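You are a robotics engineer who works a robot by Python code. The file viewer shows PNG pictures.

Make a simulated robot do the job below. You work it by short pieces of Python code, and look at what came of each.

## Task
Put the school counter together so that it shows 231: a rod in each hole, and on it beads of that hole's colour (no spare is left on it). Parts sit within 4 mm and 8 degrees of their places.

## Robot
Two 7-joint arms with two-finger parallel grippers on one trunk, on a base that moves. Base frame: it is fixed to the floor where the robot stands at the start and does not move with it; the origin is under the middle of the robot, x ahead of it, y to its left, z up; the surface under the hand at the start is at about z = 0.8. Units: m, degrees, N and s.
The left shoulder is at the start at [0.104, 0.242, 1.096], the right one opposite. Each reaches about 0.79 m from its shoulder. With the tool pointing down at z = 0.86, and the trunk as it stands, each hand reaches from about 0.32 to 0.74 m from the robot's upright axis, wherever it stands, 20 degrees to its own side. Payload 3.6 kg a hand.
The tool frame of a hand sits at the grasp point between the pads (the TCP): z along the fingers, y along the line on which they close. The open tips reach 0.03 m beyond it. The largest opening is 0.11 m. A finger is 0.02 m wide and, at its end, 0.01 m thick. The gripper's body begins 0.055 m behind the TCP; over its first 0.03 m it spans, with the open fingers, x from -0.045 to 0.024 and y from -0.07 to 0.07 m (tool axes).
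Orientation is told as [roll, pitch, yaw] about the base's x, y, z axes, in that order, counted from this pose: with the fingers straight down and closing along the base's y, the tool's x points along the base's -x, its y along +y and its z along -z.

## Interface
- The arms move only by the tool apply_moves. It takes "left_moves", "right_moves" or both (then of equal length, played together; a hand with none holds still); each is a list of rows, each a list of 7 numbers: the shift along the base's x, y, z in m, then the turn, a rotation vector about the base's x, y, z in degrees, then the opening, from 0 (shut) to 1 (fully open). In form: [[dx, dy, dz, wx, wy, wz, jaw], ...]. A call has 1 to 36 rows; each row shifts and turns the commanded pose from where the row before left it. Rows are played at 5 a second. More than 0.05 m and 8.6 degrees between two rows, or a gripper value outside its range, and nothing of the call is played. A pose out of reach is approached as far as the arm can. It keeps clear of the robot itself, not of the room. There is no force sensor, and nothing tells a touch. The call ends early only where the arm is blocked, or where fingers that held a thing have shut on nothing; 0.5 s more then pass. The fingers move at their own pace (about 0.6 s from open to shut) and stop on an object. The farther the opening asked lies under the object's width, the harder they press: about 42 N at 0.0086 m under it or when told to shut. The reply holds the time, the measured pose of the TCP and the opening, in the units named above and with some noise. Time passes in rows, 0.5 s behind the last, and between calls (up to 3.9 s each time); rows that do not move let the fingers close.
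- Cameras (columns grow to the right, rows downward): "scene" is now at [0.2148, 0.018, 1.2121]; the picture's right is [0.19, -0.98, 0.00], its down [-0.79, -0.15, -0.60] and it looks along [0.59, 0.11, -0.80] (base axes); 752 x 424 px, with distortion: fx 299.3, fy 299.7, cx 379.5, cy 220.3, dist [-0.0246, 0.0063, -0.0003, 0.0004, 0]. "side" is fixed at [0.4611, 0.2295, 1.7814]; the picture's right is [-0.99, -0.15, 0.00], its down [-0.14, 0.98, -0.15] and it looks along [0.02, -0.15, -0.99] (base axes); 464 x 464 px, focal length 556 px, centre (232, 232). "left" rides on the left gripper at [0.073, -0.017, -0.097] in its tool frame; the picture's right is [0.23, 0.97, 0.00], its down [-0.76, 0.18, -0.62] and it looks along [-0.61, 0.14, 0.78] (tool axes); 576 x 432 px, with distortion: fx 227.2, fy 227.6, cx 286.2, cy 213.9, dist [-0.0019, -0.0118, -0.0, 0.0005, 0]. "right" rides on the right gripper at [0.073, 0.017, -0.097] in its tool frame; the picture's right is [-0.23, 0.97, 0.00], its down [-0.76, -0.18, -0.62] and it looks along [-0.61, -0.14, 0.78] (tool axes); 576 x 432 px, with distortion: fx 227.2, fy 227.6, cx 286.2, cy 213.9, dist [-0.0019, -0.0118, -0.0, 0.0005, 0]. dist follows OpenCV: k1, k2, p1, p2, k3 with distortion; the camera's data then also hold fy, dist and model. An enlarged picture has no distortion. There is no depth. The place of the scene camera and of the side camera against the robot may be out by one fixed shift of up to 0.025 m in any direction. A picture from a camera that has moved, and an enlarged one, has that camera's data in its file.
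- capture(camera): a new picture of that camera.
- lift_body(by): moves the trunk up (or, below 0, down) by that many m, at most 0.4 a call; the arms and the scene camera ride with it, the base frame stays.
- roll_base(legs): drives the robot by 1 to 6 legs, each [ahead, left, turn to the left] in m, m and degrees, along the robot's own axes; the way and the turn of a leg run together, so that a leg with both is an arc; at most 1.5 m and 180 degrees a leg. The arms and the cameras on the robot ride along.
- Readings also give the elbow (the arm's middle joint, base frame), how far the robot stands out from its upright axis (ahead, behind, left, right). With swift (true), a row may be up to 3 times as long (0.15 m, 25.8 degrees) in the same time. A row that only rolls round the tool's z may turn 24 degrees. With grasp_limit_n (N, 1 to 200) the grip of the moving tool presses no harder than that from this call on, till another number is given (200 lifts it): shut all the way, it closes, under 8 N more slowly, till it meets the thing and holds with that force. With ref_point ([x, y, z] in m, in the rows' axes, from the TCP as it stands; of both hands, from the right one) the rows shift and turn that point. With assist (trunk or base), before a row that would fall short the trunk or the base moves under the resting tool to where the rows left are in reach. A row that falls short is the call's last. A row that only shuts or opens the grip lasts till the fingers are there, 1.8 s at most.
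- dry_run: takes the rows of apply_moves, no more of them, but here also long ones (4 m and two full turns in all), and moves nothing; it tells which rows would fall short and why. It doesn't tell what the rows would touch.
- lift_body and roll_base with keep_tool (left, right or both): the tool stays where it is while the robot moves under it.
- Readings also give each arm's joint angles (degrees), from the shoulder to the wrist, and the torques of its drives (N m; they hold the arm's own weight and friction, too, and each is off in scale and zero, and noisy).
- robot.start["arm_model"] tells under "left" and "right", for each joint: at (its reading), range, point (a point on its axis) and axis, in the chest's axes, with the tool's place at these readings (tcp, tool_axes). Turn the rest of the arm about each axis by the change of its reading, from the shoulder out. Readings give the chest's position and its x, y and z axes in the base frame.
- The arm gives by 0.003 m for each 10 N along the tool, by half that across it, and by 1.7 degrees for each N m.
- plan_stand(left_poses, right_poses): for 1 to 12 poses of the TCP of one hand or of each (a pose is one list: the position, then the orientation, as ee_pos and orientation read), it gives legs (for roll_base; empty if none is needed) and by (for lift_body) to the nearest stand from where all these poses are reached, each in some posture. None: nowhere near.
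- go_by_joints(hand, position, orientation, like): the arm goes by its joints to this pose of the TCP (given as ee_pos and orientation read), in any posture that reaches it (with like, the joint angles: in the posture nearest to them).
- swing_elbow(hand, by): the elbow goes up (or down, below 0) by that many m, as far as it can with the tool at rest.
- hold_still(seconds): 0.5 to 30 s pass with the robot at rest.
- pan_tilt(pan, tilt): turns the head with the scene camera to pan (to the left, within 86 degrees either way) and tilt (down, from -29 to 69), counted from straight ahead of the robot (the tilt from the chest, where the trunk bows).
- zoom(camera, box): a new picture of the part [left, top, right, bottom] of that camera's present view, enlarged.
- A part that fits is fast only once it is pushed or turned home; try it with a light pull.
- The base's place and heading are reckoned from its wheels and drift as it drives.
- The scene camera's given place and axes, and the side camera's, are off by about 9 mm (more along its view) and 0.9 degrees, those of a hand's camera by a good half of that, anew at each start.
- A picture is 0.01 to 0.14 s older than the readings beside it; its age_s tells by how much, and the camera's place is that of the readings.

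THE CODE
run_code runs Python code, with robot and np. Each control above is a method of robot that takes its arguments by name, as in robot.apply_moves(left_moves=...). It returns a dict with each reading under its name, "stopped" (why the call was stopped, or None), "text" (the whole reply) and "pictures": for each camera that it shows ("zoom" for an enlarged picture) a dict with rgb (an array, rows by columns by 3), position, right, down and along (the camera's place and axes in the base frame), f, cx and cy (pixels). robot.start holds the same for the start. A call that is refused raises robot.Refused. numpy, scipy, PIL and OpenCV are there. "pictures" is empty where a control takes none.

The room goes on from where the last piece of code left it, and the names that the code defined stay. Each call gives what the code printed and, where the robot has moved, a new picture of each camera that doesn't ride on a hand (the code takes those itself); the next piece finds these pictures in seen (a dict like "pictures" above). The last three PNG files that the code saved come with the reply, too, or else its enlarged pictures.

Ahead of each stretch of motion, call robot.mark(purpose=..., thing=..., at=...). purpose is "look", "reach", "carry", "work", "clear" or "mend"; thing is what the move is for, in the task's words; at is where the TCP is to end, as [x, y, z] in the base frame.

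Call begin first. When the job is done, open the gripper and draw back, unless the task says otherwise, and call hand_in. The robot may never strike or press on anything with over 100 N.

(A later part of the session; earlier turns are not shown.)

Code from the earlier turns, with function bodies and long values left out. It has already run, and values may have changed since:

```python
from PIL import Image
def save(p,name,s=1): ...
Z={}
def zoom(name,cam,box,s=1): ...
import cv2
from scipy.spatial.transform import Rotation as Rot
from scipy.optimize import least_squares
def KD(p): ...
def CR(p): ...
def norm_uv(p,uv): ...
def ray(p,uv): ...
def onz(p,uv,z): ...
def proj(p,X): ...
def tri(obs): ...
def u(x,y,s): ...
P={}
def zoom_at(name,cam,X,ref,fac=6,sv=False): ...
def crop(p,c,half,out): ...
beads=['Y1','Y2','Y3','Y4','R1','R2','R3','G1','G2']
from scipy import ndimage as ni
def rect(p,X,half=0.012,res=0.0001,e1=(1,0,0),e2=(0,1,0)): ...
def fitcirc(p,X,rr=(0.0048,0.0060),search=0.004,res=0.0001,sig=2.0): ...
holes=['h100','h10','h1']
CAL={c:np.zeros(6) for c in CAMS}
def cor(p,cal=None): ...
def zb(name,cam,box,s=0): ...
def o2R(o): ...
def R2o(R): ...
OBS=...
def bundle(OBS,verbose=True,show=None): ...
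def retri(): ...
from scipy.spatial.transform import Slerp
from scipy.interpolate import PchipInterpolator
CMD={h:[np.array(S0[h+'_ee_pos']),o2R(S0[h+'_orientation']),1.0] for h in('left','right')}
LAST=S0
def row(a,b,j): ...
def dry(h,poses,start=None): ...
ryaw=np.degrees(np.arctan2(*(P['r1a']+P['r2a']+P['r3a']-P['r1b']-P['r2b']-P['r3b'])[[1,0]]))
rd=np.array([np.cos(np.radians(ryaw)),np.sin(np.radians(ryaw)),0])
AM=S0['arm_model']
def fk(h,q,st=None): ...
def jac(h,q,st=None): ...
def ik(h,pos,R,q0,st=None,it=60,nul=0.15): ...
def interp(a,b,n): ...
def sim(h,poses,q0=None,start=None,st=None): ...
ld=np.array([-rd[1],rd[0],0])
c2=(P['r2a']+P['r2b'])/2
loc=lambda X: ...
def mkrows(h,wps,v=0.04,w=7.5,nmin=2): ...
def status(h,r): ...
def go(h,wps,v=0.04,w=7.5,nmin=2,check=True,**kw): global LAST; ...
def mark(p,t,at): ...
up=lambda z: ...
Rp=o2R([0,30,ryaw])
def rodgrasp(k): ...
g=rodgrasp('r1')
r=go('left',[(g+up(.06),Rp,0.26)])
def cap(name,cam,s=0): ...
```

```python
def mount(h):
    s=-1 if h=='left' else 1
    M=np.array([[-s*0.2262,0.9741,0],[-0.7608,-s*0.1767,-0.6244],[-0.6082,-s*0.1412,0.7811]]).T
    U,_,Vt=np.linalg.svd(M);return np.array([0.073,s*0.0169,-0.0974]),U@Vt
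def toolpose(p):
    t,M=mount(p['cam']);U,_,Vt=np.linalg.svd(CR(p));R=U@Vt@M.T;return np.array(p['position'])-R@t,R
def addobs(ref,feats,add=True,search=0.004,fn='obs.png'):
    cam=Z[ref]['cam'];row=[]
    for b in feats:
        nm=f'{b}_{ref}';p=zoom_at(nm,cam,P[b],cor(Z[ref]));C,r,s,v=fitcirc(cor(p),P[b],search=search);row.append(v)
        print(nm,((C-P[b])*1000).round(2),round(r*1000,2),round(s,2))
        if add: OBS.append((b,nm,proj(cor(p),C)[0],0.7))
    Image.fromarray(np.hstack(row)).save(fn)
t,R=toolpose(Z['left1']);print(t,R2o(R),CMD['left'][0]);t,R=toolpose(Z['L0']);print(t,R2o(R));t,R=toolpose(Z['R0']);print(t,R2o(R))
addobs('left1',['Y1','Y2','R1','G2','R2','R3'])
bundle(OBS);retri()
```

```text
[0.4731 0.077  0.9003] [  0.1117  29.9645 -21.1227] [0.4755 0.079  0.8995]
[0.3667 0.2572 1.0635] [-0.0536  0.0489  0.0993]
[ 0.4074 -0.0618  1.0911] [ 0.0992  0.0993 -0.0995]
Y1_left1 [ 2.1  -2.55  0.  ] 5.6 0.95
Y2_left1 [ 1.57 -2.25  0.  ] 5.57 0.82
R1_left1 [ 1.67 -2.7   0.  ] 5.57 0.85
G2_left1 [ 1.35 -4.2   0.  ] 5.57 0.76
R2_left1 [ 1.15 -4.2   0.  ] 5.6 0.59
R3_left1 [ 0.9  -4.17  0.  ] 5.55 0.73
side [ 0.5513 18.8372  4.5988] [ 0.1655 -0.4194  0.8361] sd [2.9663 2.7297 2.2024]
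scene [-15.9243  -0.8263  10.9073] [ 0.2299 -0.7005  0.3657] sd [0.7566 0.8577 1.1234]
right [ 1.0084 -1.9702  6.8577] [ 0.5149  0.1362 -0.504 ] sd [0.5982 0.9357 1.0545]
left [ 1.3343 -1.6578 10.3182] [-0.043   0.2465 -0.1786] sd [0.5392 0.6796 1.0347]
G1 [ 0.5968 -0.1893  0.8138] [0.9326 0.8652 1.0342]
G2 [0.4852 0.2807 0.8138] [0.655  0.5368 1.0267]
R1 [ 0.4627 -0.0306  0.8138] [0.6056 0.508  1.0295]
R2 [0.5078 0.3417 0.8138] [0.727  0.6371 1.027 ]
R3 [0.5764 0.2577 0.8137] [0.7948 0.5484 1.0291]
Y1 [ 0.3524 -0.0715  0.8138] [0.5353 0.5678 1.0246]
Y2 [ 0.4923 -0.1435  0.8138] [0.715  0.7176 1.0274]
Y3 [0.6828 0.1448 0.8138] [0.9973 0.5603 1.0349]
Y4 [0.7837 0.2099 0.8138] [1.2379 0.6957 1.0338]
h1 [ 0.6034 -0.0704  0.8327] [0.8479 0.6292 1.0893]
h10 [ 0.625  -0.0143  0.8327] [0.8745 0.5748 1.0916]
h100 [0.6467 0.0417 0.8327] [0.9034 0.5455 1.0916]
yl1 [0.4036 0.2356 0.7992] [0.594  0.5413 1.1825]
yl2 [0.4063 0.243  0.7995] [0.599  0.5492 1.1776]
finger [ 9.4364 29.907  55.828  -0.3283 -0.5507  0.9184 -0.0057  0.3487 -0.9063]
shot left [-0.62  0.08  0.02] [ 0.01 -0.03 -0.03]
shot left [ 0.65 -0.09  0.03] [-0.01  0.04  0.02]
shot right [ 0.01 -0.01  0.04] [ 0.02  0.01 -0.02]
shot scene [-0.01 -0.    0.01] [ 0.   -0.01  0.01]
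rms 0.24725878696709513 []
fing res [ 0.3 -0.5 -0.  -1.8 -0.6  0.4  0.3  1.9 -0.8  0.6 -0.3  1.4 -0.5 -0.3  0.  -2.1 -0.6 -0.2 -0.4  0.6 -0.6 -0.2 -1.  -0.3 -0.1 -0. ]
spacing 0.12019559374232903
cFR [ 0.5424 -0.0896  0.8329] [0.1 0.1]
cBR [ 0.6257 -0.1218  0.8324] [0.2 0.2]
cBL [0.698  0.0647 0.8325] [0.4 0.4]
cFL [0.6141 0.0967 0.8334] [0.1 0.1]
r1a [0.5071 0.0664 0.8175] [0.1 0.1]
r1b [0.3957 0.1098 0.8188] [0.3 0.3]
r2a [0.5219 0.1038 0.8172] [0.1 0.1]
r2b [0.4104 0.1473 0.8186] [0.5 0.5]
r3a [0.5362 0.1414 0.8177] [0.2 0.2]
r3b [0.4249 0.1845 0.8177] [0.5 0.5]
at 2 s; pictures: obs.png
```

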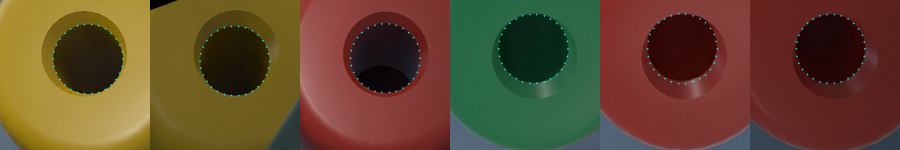

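```python
for n in ['left1','Y1_left1','R1_left1','R3_left1']: print(n,Z[n]['position'],Z[n]['along'],Z[n]['age_s'])
for i in range(3):
    p=cap('tmp','left');print(toolpose(p)[0],R2o(toolpose(p)[1]));p=cap('tmp','right');print(toolpose(p)[0],R2o(toolpose(p)[1]));p=cap('tmp','scene');print(p['position'],p['along'])
t,R,_,_=fk('left',LAST['left_joint angles']);print('fk',t,R2o(R))
d=robot.dry_run(left_moves=[[0,0,0,0,0,0,.26]]);print(d.keys())
print(seen['scene']['position'],seen['side']['position'])
```

```text
left1 [0.4533 0.0663 1.0211] [ 0.1792  0.0838 -0.9802] 0.036
Y1_left1 [0.4533 0.0663 1.0211] [ 0.1792  0.0838 -0.9802] 0.036
R1_left1 [0.4533 0.0663 1.0211] [ 0.1792  0.0838 -0.9802] 0.036
R3_left1 [0.4533 0.0663 1.0211] [ 0.1792  0.0838 -0.9802] 0.036
[0.4731 0.077  0.9003] [  0.1117  29.9645 -21.1227]
[ 0.4074 -0.0621  1.0914] [ 0.1032  0.1441 -0.1043]
[0.2149 0.0177 1.2121] [ 0.5857  0.1109 -0.8029]
[0.4731 0.077  0.9003] [  0.1117  29.9645 -21.1227]
[ 0.4074 -0.0621  1.0914] [ 0.1032  0.1441 -0.1043]
[0.2149 0.0177 1.2121] [ 0.5857  0.1109 -0.8029]
[0.4731 0.077  0.9003] [  0.1117  29.9645 -21.1227]
[ 0.4074 -0.0621  1.0914] [ 0.1032  0.1441 -0.1043]
[0.2149 0.0177 1.2121] [ 0.5857  0.1109 -0.8029]
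fk [0.4728 0.0774 0.8988] [  0.1303  29.8553 -21.1318]
dict_keys(['stopped', 'text', 'every row is in reach', 'pictures'])
[0.2149 0.0177 1.2121] [0.4611 0.2295 1.7814]
at 2 s; pictures: scene, side
```

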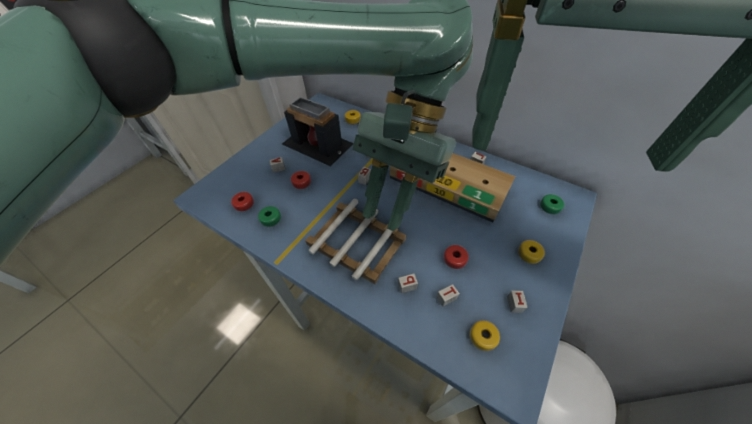

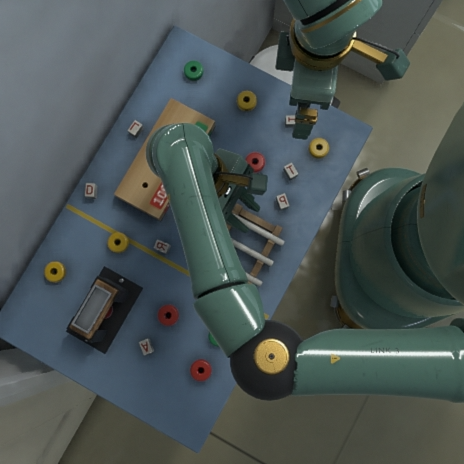

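```python
def pnp(obs,sp=0.002,sr=0.12):
    # obs: (X, picture, uv, sigma px); returns extra 6-vector for this shot
    cam=obs[0][1]['cam'];nu=[norm_uv(p,uv)[0] for X,p,uv,s in obs]
    def res(e):
        q=cor(obs[0][1],{cam:CAL[cam]+e});R=CR(q);r=[]
        for (X,p,uv,s),m in zip(obs,nu):
            c=(X-q['position'])@R;r+=list((c[:2]/c[2]-m)*p['f']/s)
        return np.r_[r,e[:3]/sp,e[3:]/np.radians(sr)]
    s=least_squares(res,np.zeros(6),x_scale=1e-3);print('pnp',cam,(s.x[:3]*1000).round(2),np.degrees(s.x[3:]).round(2),'res',s.fun[:-6].round(1));return s.x
def core(p,e): return cor(p,{p['cam']:CAL[p['cam']]+e})
def truetool(p,e):
    # tool pose in the map, given the shot's extra correction
    a=cor(p);b=core(p,e);D=CR(b)@CR(a).T;t,R=toolpose(p);return b['position']+D@(t-a['position']),D@R
e=pnp([(P[f],Z[n],uv,s) for f,n,uv,s in OBS if n.endswith('_left1')])
t,R=truetool(Z['left1'],e);print(t,R2o(R));OFF=CMD['left'][0]-t;print('cmd - true',OFF)
g=rodgrasp('r1');print(g,loc(g),loc(t))
for sx in(1,-1): print(loc(g+Rp@[sx*.01,0,.03]))
p=zb('tmp','left',[220,80,412,250]);q=core(p,e);im=np.array(p['rgb']).copy()
for X in [P['r1a'],P['r1b'],P['r2b'],P['r3b']]+[t+R@[sx*.0095,sy*(.0287/2+.0008),.03] for sx in(1,-1) for sy in (1,-1)]:
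    uv=proj(q,X)[0];cv2.drawMarker(im,tuple(int(round(a)) for a in uv),(255,0,0),cv2.MARKER_CROSS,7)
Image.fromarray(im).resize((im.shape[1]*2,im.shape[0]*2),Image.LANCZOS).save('a.png')
```

```text
pnp left [ 0.8  -0.11  0.02] [-0.02  0.02  0.02] res [-0.2  0.2  0.2 -0.2 -0.3 -0.2  0.4 -0.1 -0.7  0.4  0.6 -0.1]
[0.4732 0.0778 0.9003] [  0.1424  29.9524 -21.1282]
cmd - true [ 0.0023  0.0012 -0.0008]
[0.4756 0.0787 0.8352] [ 0.0261 -0.0403  0.8352] [ 0.0241 -0.0421  0.9003]
[ 0.0024 -0.0403  0.8143]
[ 0.0197 -0.0403  0.8043]
at 2 s; pictures: a.png
```

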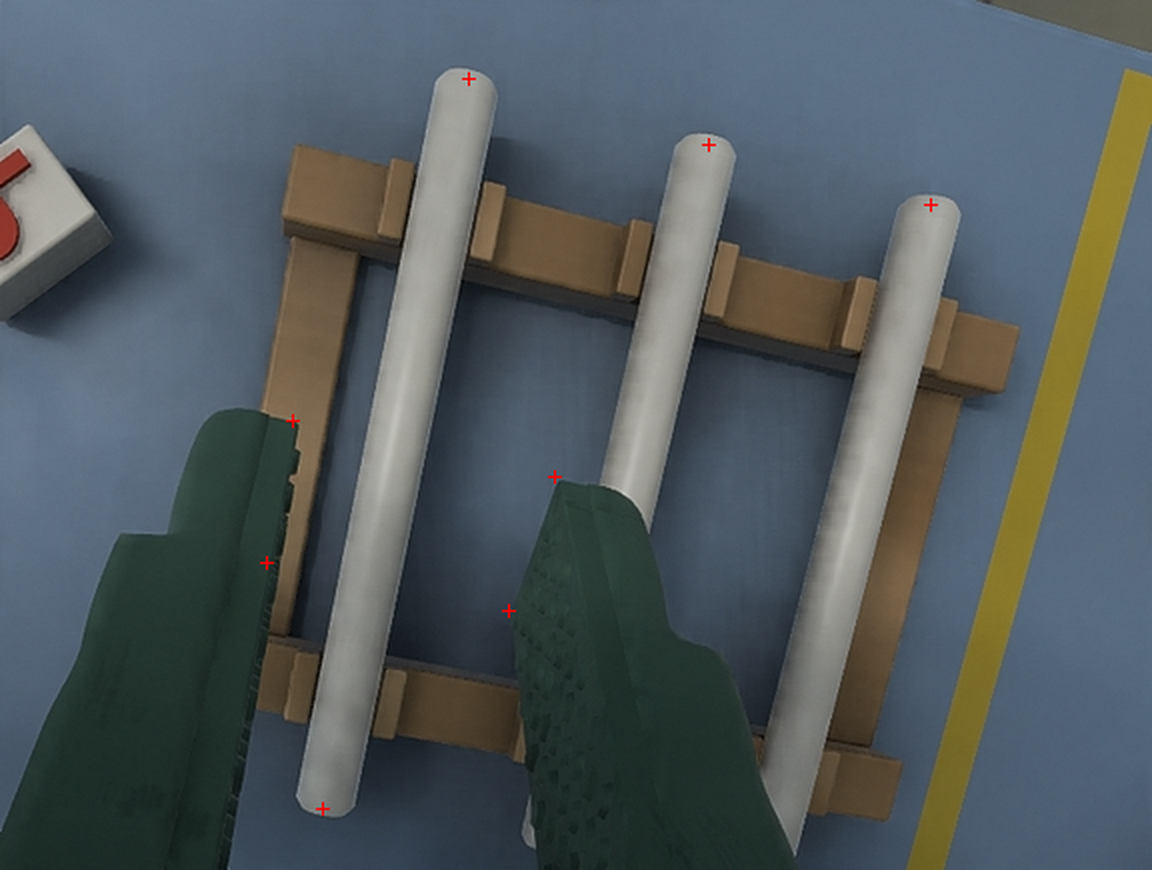

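```python
def rodgrasp(k):
    c=(P[k+'a']+P[k+'b'])/2;c[2]=np.mean([P[a+b][2] for a in('r1','r2','r3') for b in 'ab']);return c+0.016*rd-Rp[:,2]*0.0225
g=rodgrasp('r1')+OFF;OFF_rack=OFF.copy()
mark('reach','rod for the 1 hole',g)
r=go('left',[(g+up(.025),Rp,0.24),(g,Rp,0.24,0.015)],v=0.025)
def grip(h,j,**kw):
    global LAST
    r=robot.apply_moves(**{h+'_moves':[[0,0,0,0,0,0,j]]},**kw);LAST=r;CMD[h][2]=j;status(h,r);return r
zb('a','left',[180,20,420,260],2)
r=grip('left',0)
zb('b','left',[180,20,420,260],2);zb('c','scene',[295,190,420,290],1.5);
```

```text
left t=3.6 stopped: None pos [0.4784 0.0784 0.8361] err mm [-0.7 -1.1 -0.5] deg [ 0.13 -0.16 -0.08] grip 0.0257 
   q [97.6, 12.9, -98.6, 75.6, 151.5, -126.7, 87.2] tau [15.01, 0.83, 6.98, 0.25, 0.25, 0.05, -0.05] chest [0.085, -0.0007, 1.0988]
left t=4.2 stopped: None pos [0.4773 0.08   0.8356] err mm [-1.8  0.5 -1. ] deg [ 0.04 -0.12 -0.03] grip 0.0084 
   q [97.6, 13.1, -98.6, 75.6, 151.4, -126.7, 87.1] tau [15.79, 0.9, 6.71, 0.26, 0.35, 0.02, 0.0] chest [0.0849, -0.0006, 1.0988]
at 4 s; pictures: scene, side, a.png, b.png, c.png
```

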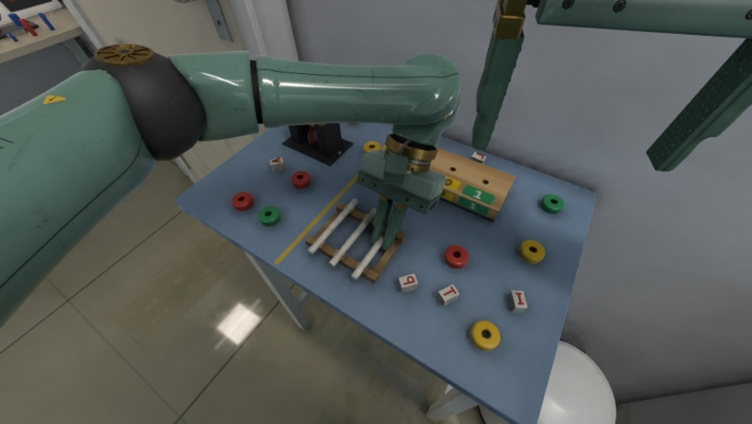

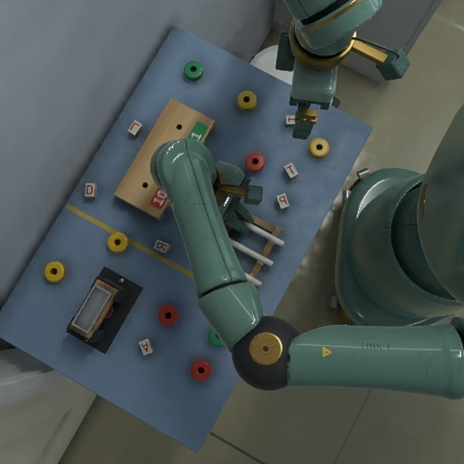

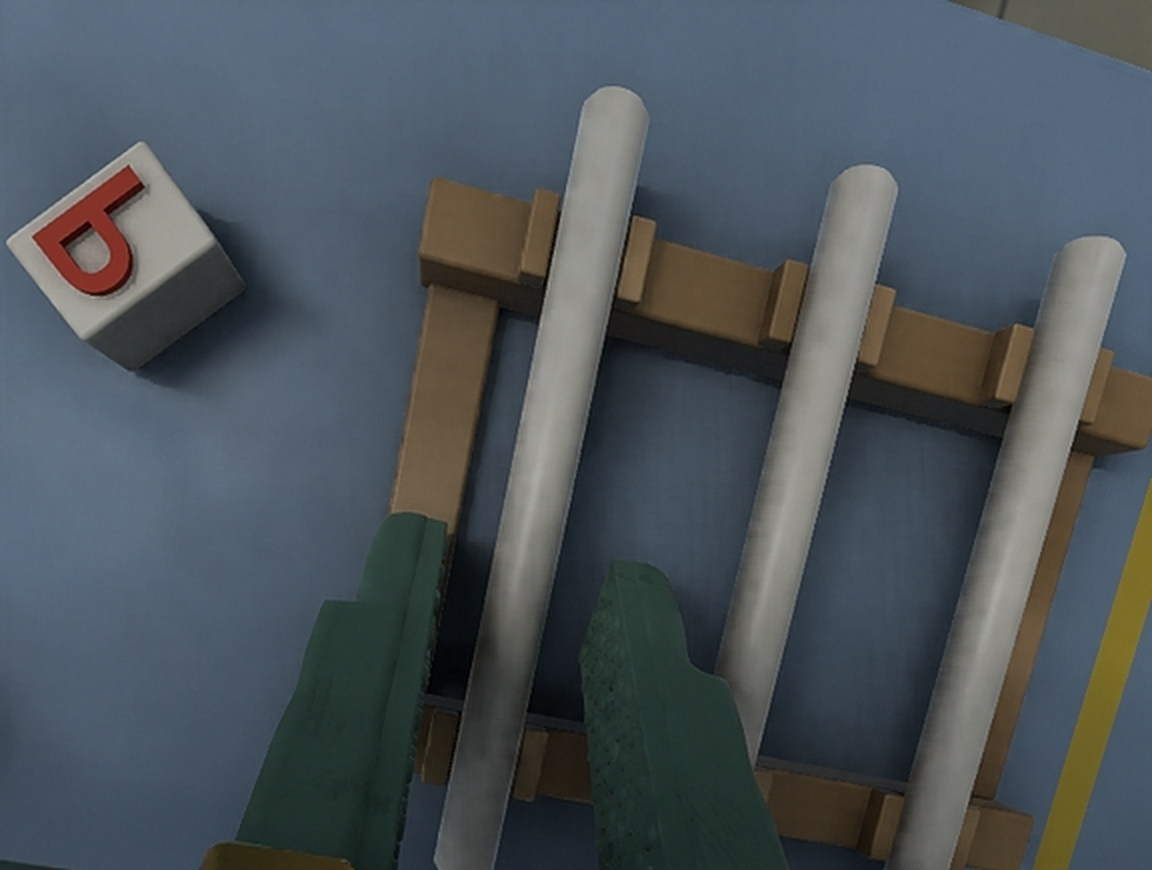

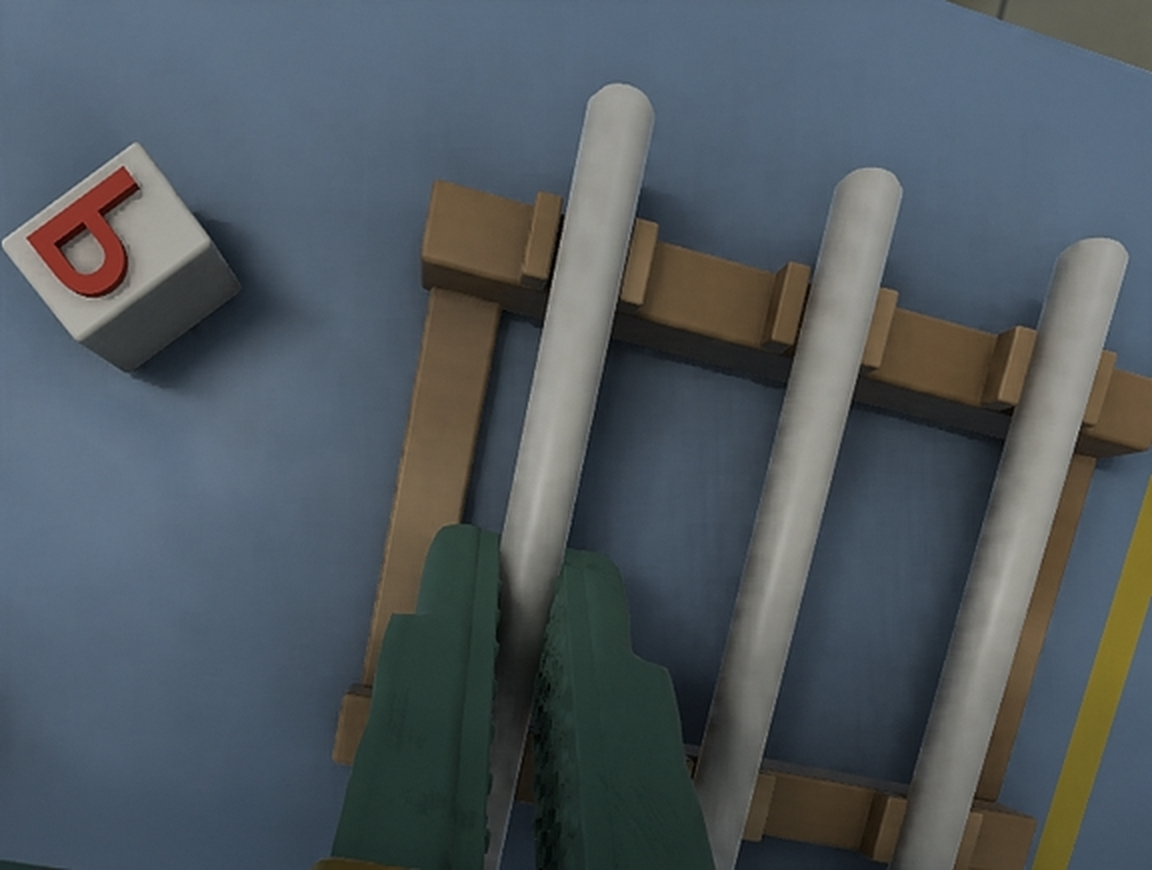

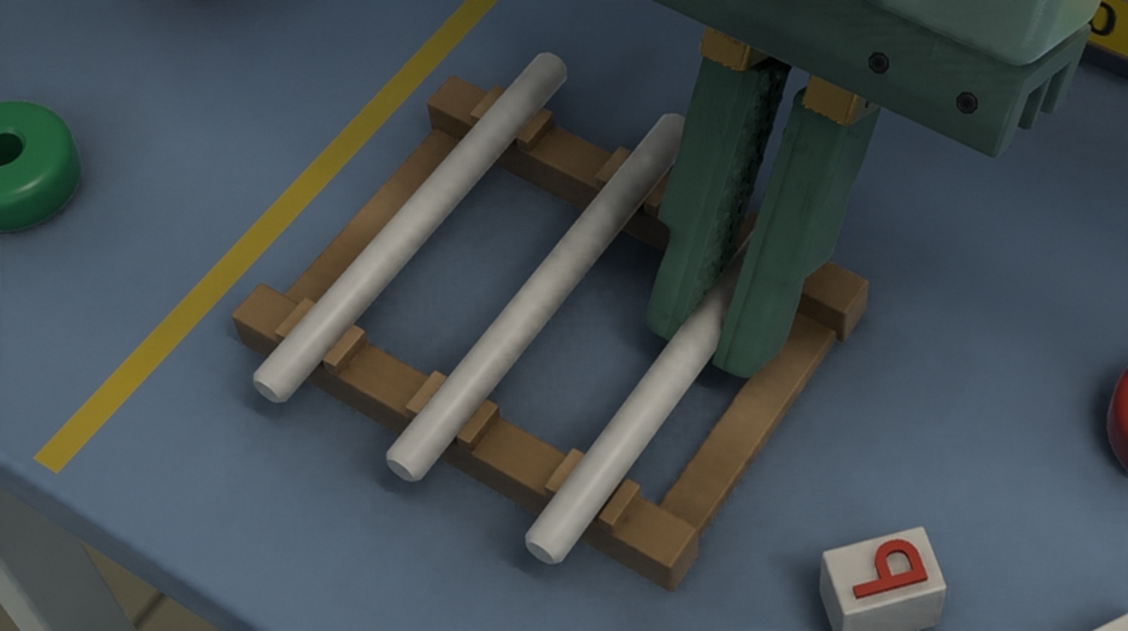

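```python
Rw=o2R([0,-40,15]);pw=np.array([0.555,-0.215,0.94])
sim('right',[(pw,Rw)])
Ri=o2R([0,-60,-45])
GZ=0.0225
def rod_tcp(tipxyz,R=Ri): return tipxyz+up(0.076)-R[:,2]*GZ
def carry_wps(hh,off):
    g=CMD['left'][0];G0=g+Rp[:,2]*GZ;end=rod_tcp(P[hh]+up(0.010))+off;G1=end+Ri[:,2]*GZ
    s=Slerp([0,1],Rot.from_matrix([Rp,Ri]));W=[(g+up(0.025),Rp,0,0.025)]
    for f,fx,z in ((0.35,0.25,G1[2]-0.005),(0.8,0.8,G1[2]+0.018)):
        R=s(f).as_matrix();G=G0+(G1-G0)*fx;G[2]=z;W.append((G-R[:,2]*GZ,R,0))
    return W+[(end,Ri,0,0.015)]
W=carry_wps('h1',OFF)
rows=mkrows('left',W);t,R=CMD['left'][:2];tipT=np.array([0,0,GZ])+0.076*np.array([np.cos(np.pi/6),0,.5])
for r_ in rows:
    t=t+r_[:3];R=Rot.from_rotvec(r_[3:6],degrees=True).as_matrix()@R;print(loc(t+R@tipT),loc(t+R@[.1,-.02,-.1]))
mark('reach','green bead',pw);go('right',[(pw,Rw,0.5)])
mark('carry','rod for the 1 hole',W[-1][0]);go('left',W)
cap('left2','left',2);cap('right2','right',2);cap('scene2','scene');cap('side2','side');
```

```text
[ 115.   58. -105.  124. -142.   69. -137.] err 0.000 margin 20 (path 19) elbow [ 0.29 -0.49  1.12]
[-0.0582 -0.0383  0.826 ] [-0.0076 -0.0583  0.9821]
[-0.0582 -0.0383  0.8422] [-0.0076 -0.0583  0.9983]
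[-0.0554 -0.0391  0.857 ] [-0.0108 -0.0583  1.0151]
[-0.0474 -0.0414  0.8667] [-0.0184 -0.058   1.0286]
[-0.035  -0.045   0.8721] [-0.0276 -0.0577  1.0368]
[-0.0195 -0.0497  0.8743] [-0.0353 -0.0574  1.0386]
[-0.0032 -0.0549  0.8737] [-0.0396 -0.0577  1.0349]
[ 0.0137 -0.0607  0.8714] [-0.0397 -0.0589  1.0279]
[ 0.0338 -0.068   0.8694] [-0.036  -0.0613  1.0191]
[ 0.0563 -0.0763  0.8677] [-0.0291 -0.0646  1.0088]
[ 0.0799 -0.0852  0.8663] [-0.0198 -0.0683  0.9971]
[ 0.1034 -0.0942  0.8652] [-0.0089 -0.0721  0.9844]
[ 0.1258 -0.1027  0.8643] [ 0.0024 -0.0757  0.9709]
[ 0.1459 -0.1103  0.8632] [ 0.0134 -0.0785  0.9568]
[ 0.1643 -0.1172  0.8591] [ 0.0244 -0.0811  0.9394]
[ 0.1816 -0.1237  0.852 ] [ 0.0358 -0.0836  0.9188]
[ 0.1946 -0.1287  0.8452] [ 0.0452 -0.0855  0.9013]
[ 0.2008 -0.1311  0.8419] [ 0.0499 -0.0864  0.8925]
right t=7.0 stopped: None pos [ 0.5542 -0.2152  0.9412] err mm [-0.8 -0.2  1.2] deg [0. 0. 0.] grip 0.0548 
   q [117.3, 58.1, -107.8, 124.6, -141.9, 68.4, -135.5] tau [11.36, -2.32, 6.62, -0.15, -0.52, -0.24, 0.08] chest [0.0849, -0.0007, 1.0989]
left t=11.1 stopped: None pos [ 0.5923 -0.0559  0.9292] err mm [ 0.4 -0.5  0.1] deg [ 0.  -0.  -0.2] grip 0.0084 
   q [71.5, 18.9, -64.3, 103.3, 50.7, -65.0, 49.8] tau [14.04, -0.95, 6.94, 2.83, -0.28, 0.53, -0.07] chest [0.085, -0.0007, 1.0986]
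at 11 s; pictures: scene, side, left2.png, right2.png
```

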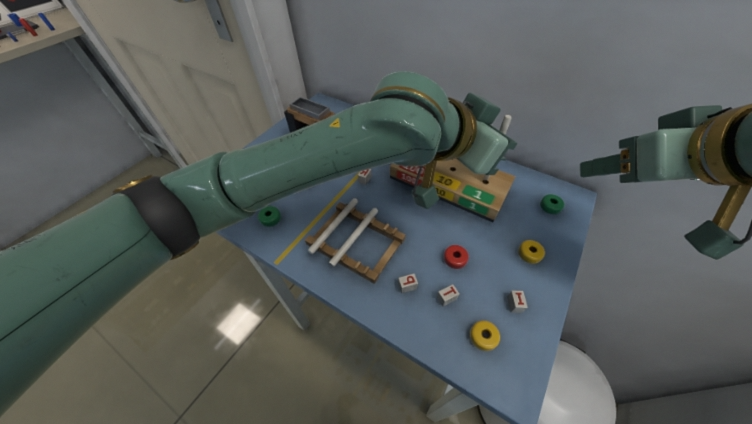

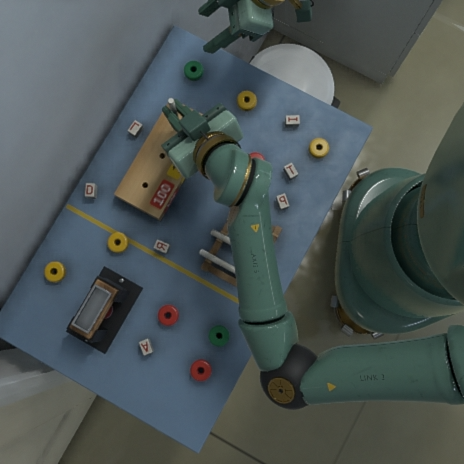

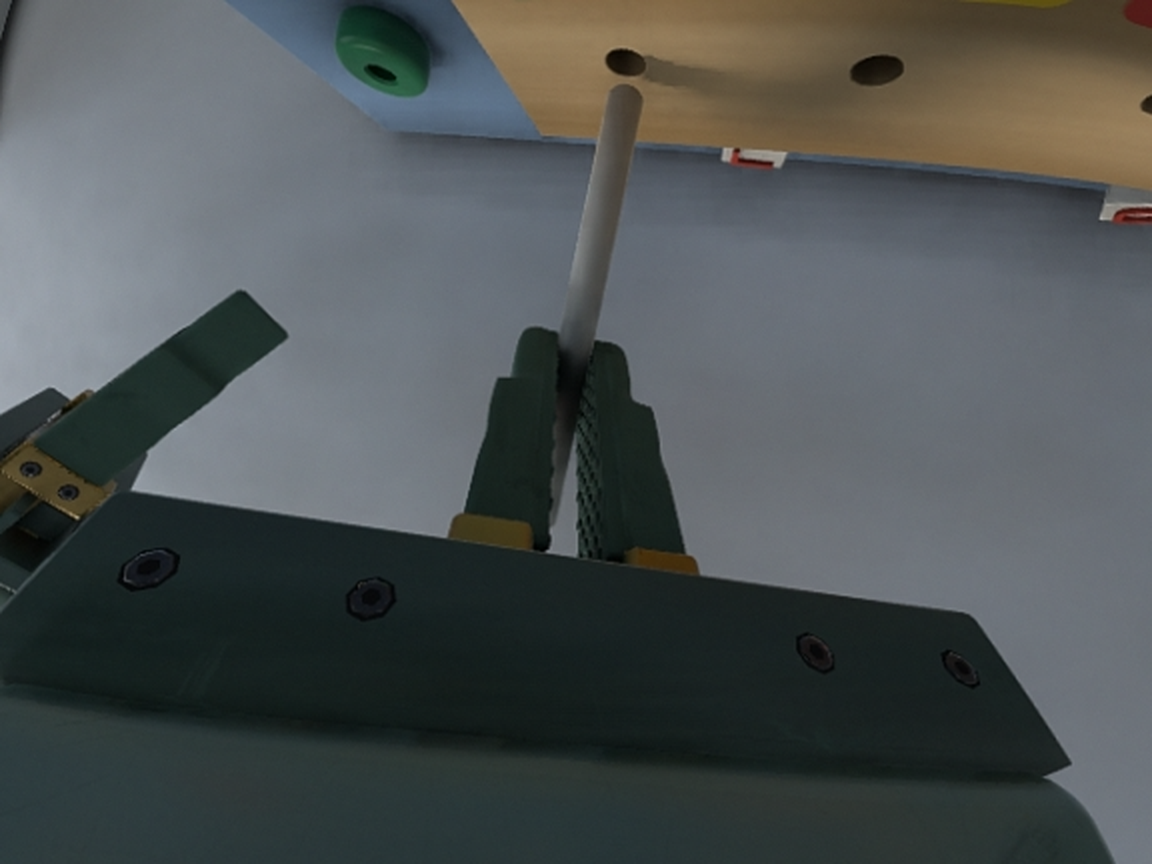

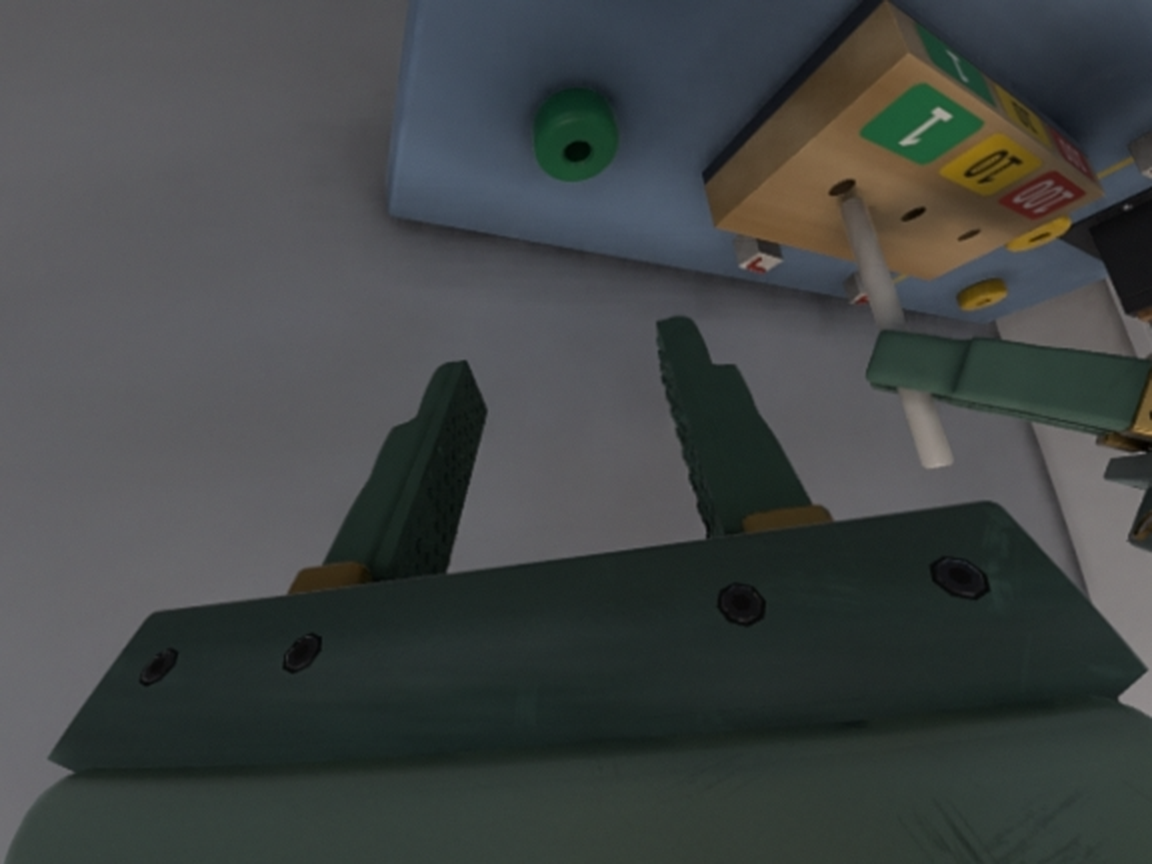

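```python
def zoom_pts(name,ref,pts,pad=8):
    p=cor(Z[ref]);uv=proj(p,np.array(pts));H,W=p['rgb'].shape[:2];lo=uv.min(0)-pad;hi=uv.max(0)+pad;c=(lo+hi)/2
    s=max((hi-lo)[0]/W,(hi-lo)[1]/H,1/6);w,h=W*s,H*s
    l=int(np.clip(c[0]-w/2,0,W-w));t=int(np.clip(c[1]-h/2,0,H-h))
    return zb(name,p['cam'],[l,t,min(W,int(round(l+w))),min(H,int(round(t+h)))])
def sideview(q,X,z0,z1,half=0.015,res=0.0001):
    d=X-q['position'];d[2]=0;d/=np.linalg.norm(d);e1=np.array([d[1],-d[0],0])
    a=np.arange(-half,half+res/2,res);z=np.arange(z1,z0-res/2,-res);A,B=np.meshgrid(a,z)
    Wd=X+A[...,None]*e1+B[...,None]*up(1.)
    uv=proj(q,Wd.reshape(-1,3)).reshape(A.shape+(2,)).astype(np.float32)
    return cv2.remap(np.ascontiguousarray(q['rgb']).astype(np.uint8),uv[...,0],uv[...,1],cv2.INTER_CUBIC),a,z,e1
def fitrod(im,a,z,zr,rr=(0.0046,0.0054),ms=0.008,mt=5):
    f=ni.gaussian_filter(im.astype(float),(4,1.2,0));G=np.sqrt(np.linalg.norm(np.gradient(f,axis=1),axis=2))
    idx=np.where(np.any([(z>=p)&(z<=q) for p,q in zr],axis=0))[0][::5];res=a[1]-a[0];zm=z[idx].mean()
    def sc(x,t,r):
        c=x[...,None]+t[...,None]*(z[idx]-zm);I=np.broadcast_to(idx,c.shape)
        return sum(ni.map_coordinates(G,[I,(c+s*r[...,None]-a[0])/res],order=1).mean(-1) for s in(1,-1))
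    g=np.meshgrid(np.arange(-ms,ms,.0002),np.radians(np.arange(-mt,mt,.25)),np.arange(rr[0],rr[1]+1e-6,.0002));i=np.argmax(sc(*g));x,t,r=[k.flat[i] for k in g]
    d=np.linspace(-1,1,11);g=np.meshgrid(x+d*.0002,t+d*np.radians(.3),r+d*.0002);i=np.argmax(sc(*g));x,t,r=[k.flat[i] for k in g]
    v=np.clip(255*(im/255.)**.7,0,255).astype(np.uint8)
    for j in range(0,len(z),20):
        for s in (1,-1): cv2.circle(v,(int(round((x+t*(z[j]-zm)+s*r-a[0])/res)),j),1,(0,255,255) if idx.min()<=j<=idx.max() else (255,0,255),-1)
        cv2.circle(v,(int(round(-a[0]/res)),j),1,(255,0,0),-1)
    for zz in np.arange(0,z[0],.01): j=int(round((z[0]-zz)/res));cv2.line(v,(0,j),(25,j),(255,255,0),1);cv2.putText(v,str(int(round(zz*1000))),(0,j-3),0,.4,(255,255,0))
    return x-t*zm,t,r,v
def measure_rod(hh,cams=('left','right'),zr=((0.018,0.068),),fit=None,top=0.085):
    E=[];xs=[];ts=[];vs=[];hv=[]
    for cam in cams:
        cap('cur',cam);hf=fit or hh
        p=zoom_at('mh',cam,P[hf],cor(Z['cur']));C,r,s,v=fitcirc(cor(p),P[hf],rr=(0.0052,0.0056),search=0.007);hv.append(v)
        q=cor(zoom_pts('mr_'+cam,'cur',[P[hh]-up(.008),P[hh]+up(top)]));q['position']=q['position']-(C-P[hf])
        im,a,z,e1=sideview(q,P[hh].copy(),-0.008,top);x,t,rr,v=fitrod(im,a,z,zr);vs.append(v)
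        print(cam,'hole shift',((C-P[hf])*1000).round(1),'r %.2f s %.2f'%(r*1000,s),'| rod off %.2f mm lean %.2f deg r %.2f'%(x*1000,np.degrees(t),rr*1000),e1[:2])
        E.append(e1[:2]);xs.append(x);ts.append(t)
    E=np.array(E);o=np.linalg.lstsq(E,xs,rcond=None)[0];t=np.linalg.lstsq(E,ts,rcond=None)[0]
    hv=np.vstack(hv);pad=np.zeros((vs[0].shape[0],150,3),np.uint8);pad[:len(hv)]=hv
    Image.fromarray(np.hstack(vs+[pad])).save('m.png');print('offset at hole mm',o*1000,'lean deg',np.degrees(t));return o,t
o,t=measure_rod('h1')
```

```text
left hole shift [ 5.3 -1.4  0. ] r 5.52 s 0.74 | rod off -1.56 mm lean 0.00 deg r 5.16 [-0.6305 -0.7762]
right hole shift [-0.5 -0.5  0. ] r 5.33 s 0.68 | rod off -1.28 mm lean -0.63 deg r 5.00 [ 0.6926 -0.7213]
offset at hole mm [0.1293 1.9049] lean deg [-0.4927  0.4003]
at 11 s; pictures: m.png
```

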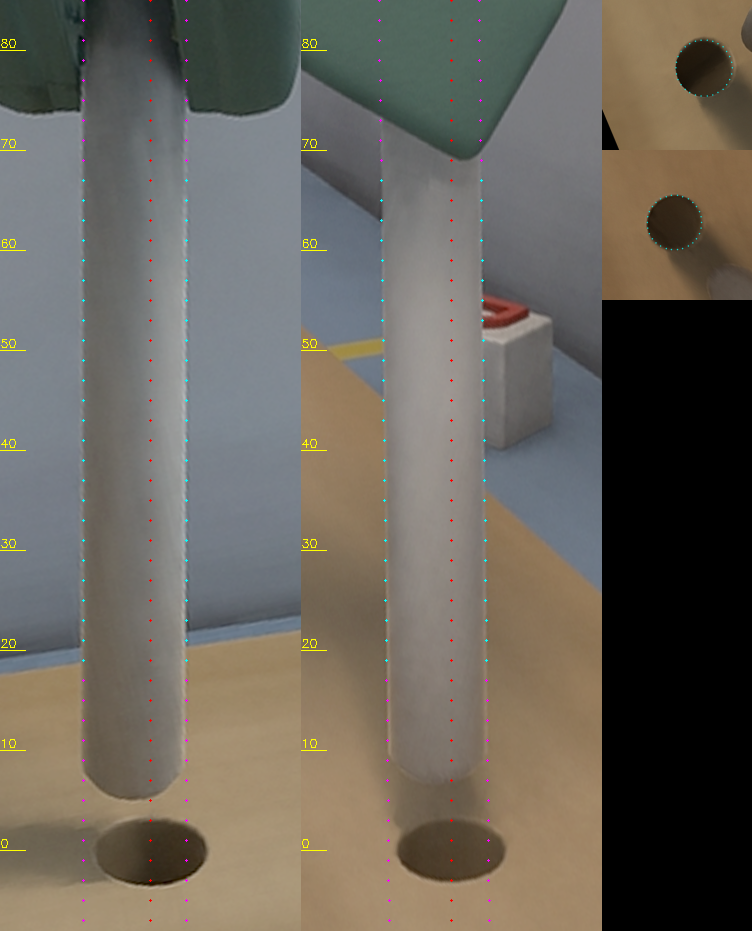

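```python
def corrected(h,hh,o,t):
    piv=P[hh]+np.r_[o,0];ax=np.cross(np.r_[t,1],[0,0,1]);D=Rot.from_rotvec(ax).as_matrix()
    return piv+D@(CMD[h][0]-piv)-np.r_[o,0],D@CMD[h][1]
p0,Rc=corrected('left','h1',o,t)
mark('carry','rod for the 1 hole',p0-up(.004))
go('left',[(p0-up(.004),Rc,0)],nmin=2)
o,t=measure_rod('h1',fit='h10',zr=((0.015,0.062),))
```

```text
left t=11.9 stopped: None pos [ 0.5922 -0.0585  0.9259] err mm [-0.4 -0.5  0.6] deg [-0.08  0.04 -0.16] grip 0.0084 
   q [71.7, 18.4, -64.6, 102.4, 51.2, -65.2, 49.7] tau [14.14, -1.09, 7.17, 2.9, -0.3, 0.56, -0.09] chest [0.085, -0.0007, 1.0986]
left hole shift [ 4.4 -0.3  0. ] r 5.40 s 0.68 | rod off 1.20 mm lean 0.00 deg r 5.00 [-0.6157 -0.788 ]
right hole shift [-0.3 -0.3  0. ] r 5.30 s 0.58 | rod off -0.16 mm lean 0.00 deg r 5.04 [ 0.6926 -0.7213]
offset at hole mm [-1.0018 -0.7402] lean deg [0. 0.]
at 12 s; pictures: scene, side, m.png
```

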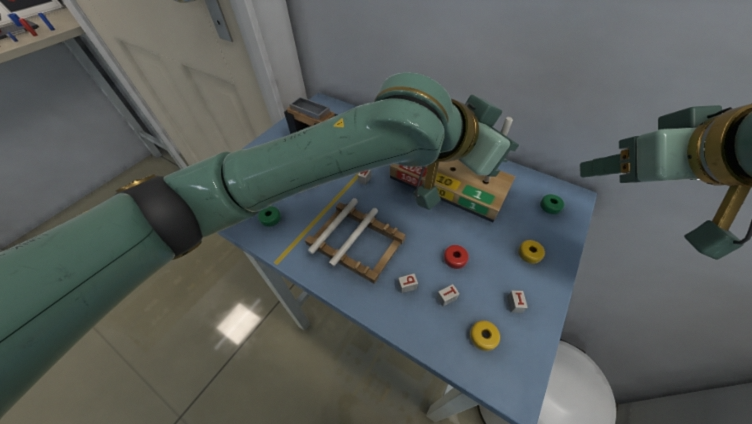

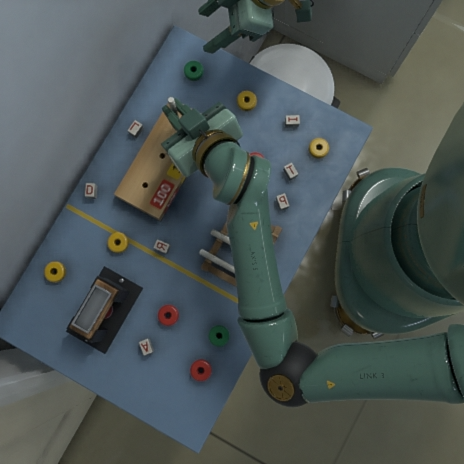

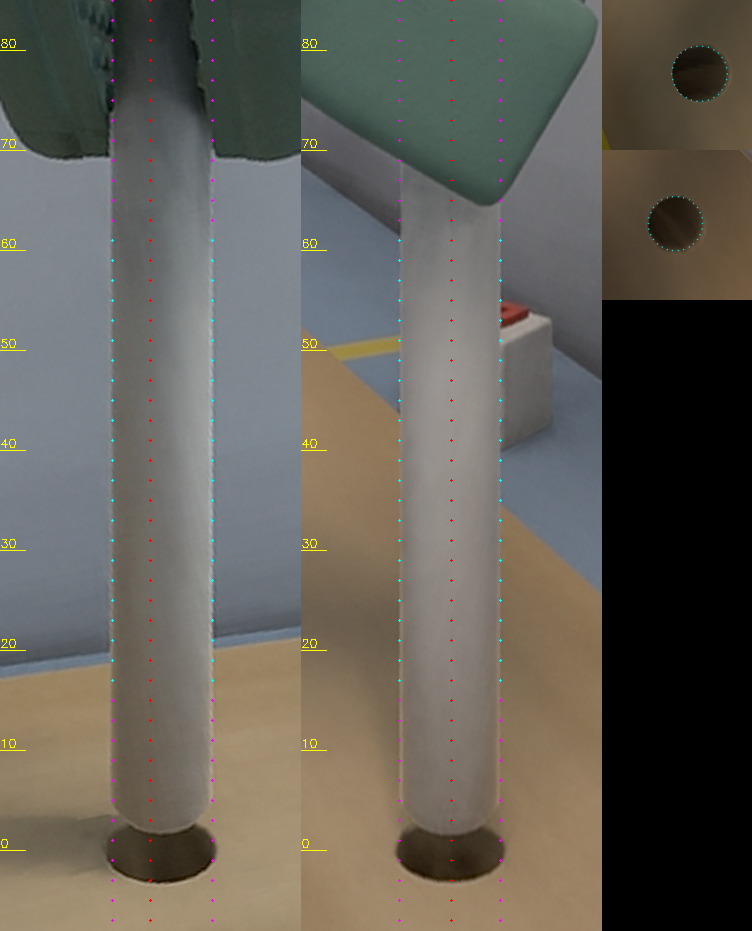

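```python
def force(h,r,r0):
    J,_,_,_=jac(h,r[h+'_joint angles'],r);d=np.array(r[h+'_joint torques'])-np.array(r0[h+'_joint torques'])
    w=np.array([1,1,1.5,2,4,4,4.])
    return (-np.linalg.lstsq(J[:3].T*w[:,None],d*w,rcond=None)[0]).round(1)
STR=[]
def strip(hh,cam='right',z0=-0.008,z1=0.135):
    cap('cur',cam);q=cor(zoom_pts('st','cur',[P[hh]+up(z0),P[hh]+up(z1)]))
    im,a,z,e1=sideview(q,P[hh].copy(),z0,z1);v=np.clip(255*(im/255.)**.7,0,255).astype(np.uint8)
    col=ni.gaussian_filter1d(im[:,135:165].astype(float).mean(1),2,axis=0)
    gr=(col[:,1]-col[:,0])/col[:,1];isg=(gr>0.12)&(z>0.02)
    g=np.linalg.norm(np.gradient(col,axis=0),axis=1);zf=z[isg].max() if isg.any() else 0.06;m=z>zf+0.012;zt=z[m][np.argmax(g[m])]
    print('  rod top %.1f'%(zt*1000),'finger',((z[isg].min()*1000).round(1),(zf*1000).round(1)) if isg.any() else None)
    for zz in np.arange(0,z[0],.01): j=int(round((z[0]-zz)/.0001));cv2.line(v,(0,j),(40,j),(255,255,0),2);cv2.putText(v,str(int(round(zz*1000))),(0,j-4),0,.7,(255,255,0),2)
    STR.append(cv2.resize(v,None,fx=.6,fy=.6,interpolation=cv2.INTER_AREA));Image.fromarray(np.hstack(STR[-7:])).save('strip.png');return zt
r0=LAST;strip('h1');pin=CMD['left'][0]-up(.0036)  # TCP command with the tip at the mouth
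mark('work','rod for the 1 hole',pin-up(.016))
r=go('left',[(pin-up(.016),Rc,0)],v=0.005);print(force('left',r,r0));strip('h1')
```

```text
rod top 124.0 finger (np.float64(66.1), np.float64(92.0))
left t=13.2 stopped: None pos [ 0.5933 -0.0579  0.9037] err mm [ 0.7  0.1 -2. ] deg [ 0.06  0.18 -0.06] grip 0.0084 
   q [69.5, 18.5, -65.2, 101.3, 48.6, -62.4, 48.4] tau [14.03, -0.98, 6.81, 2.92, -0.34, 0.41, -0.09] chest [0.0849, -0.0008, 1.0986]
[ 0.5 -0.7  0.3]
  rod top 104.3 finger (np.float64(45.1), np.float64(71.5))
at 13 s; pictures: scene, side, strip.png
```

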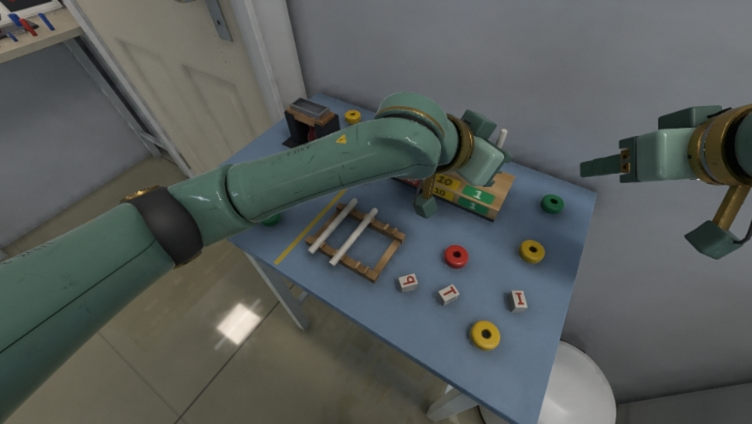

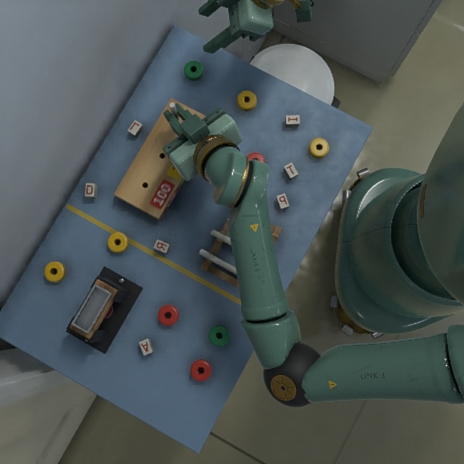

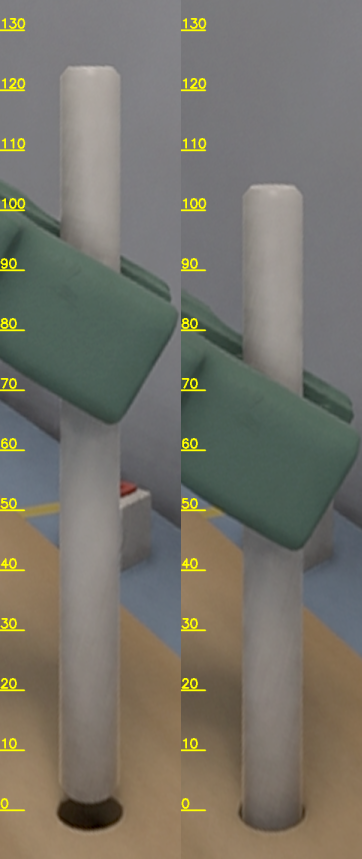

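```python
r0=LAST
mark('work','rod for the 1 hole',pin-up(.028))
for dpt in (0.021,0.025,0.029,0.033):
    r=go('left',[(pin-up(dpt),Rc,0)],v=0.005,nmin=1);f=force('left',r,r0);print(dpt,f);zt=strip('h1')
    lag=zt-(0.1203-dpt);print('lag',lag)
    if lag>0.002 or f[2]>10: break
```

```text
left t=13.8 stopped: None pos [ 0.5934 -0.058   0.9008] err mm [ 0.8 -0.   0.1] deg [-0.09  0.18 -0.23] grip 0.0084 
   q [69.0, 18.6, -65.4, 101.1, 48.0, -61.8, 48.1] tau [13.23, 0.04, 7.23, 3.33, -0.49, 0.19, -0.05] chest [0.085, -0.0008, 1.0986]
0.021 [ 2.6 -3.8 -1.2]
  rod top 100.3 finger (np.float64(40.9), np.float64(67.2))
lag 0.0010000000000038312
left t=14.3 stopped: None pos [ 0.5919 -0.0563  0.8975] err mm [-0.7  1.7  0.8] deg [-0.19 -0.14 -0.37] grip 0.0084 
   q [68.5, 18.5, -65.5, 101.0, 47.1, -61.4, 48.0] tau [11.89, 0.11, 6.09, 3.08, -0.17, 0.33, -0.07] chest [0.0847, -0.0007, 1.0987]
0.025 [ 2.8 -2.1  1.2]
  rod top 96.8 finger (np.float64(36.6), np.float64(63.3))
lag 0.0015000000000042202
left t=14.8 stopped: None pos [ 0.5916 -0.056   0.8974] err mm [-1.   2.   4.7] deg [-0.29 -0.32 -0.19] grip 0.0084 
   q [68.3, 18.5, -65.4, 100.8, 46.7, -60.8, 47.8] tau [8.87, 0.8, 3.54, 1.35, 0.31, -0.38, -0.07] chest [0.0861, 0.0009, 1.099]
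0.029 [ 2.4 -1.7  8. ]
  rod top 95.8 finger (np.float64(35.5), np.float64(62.0))
lag 0.00450000000000432
at 15 s; pictures: scene, side, strip.png
```

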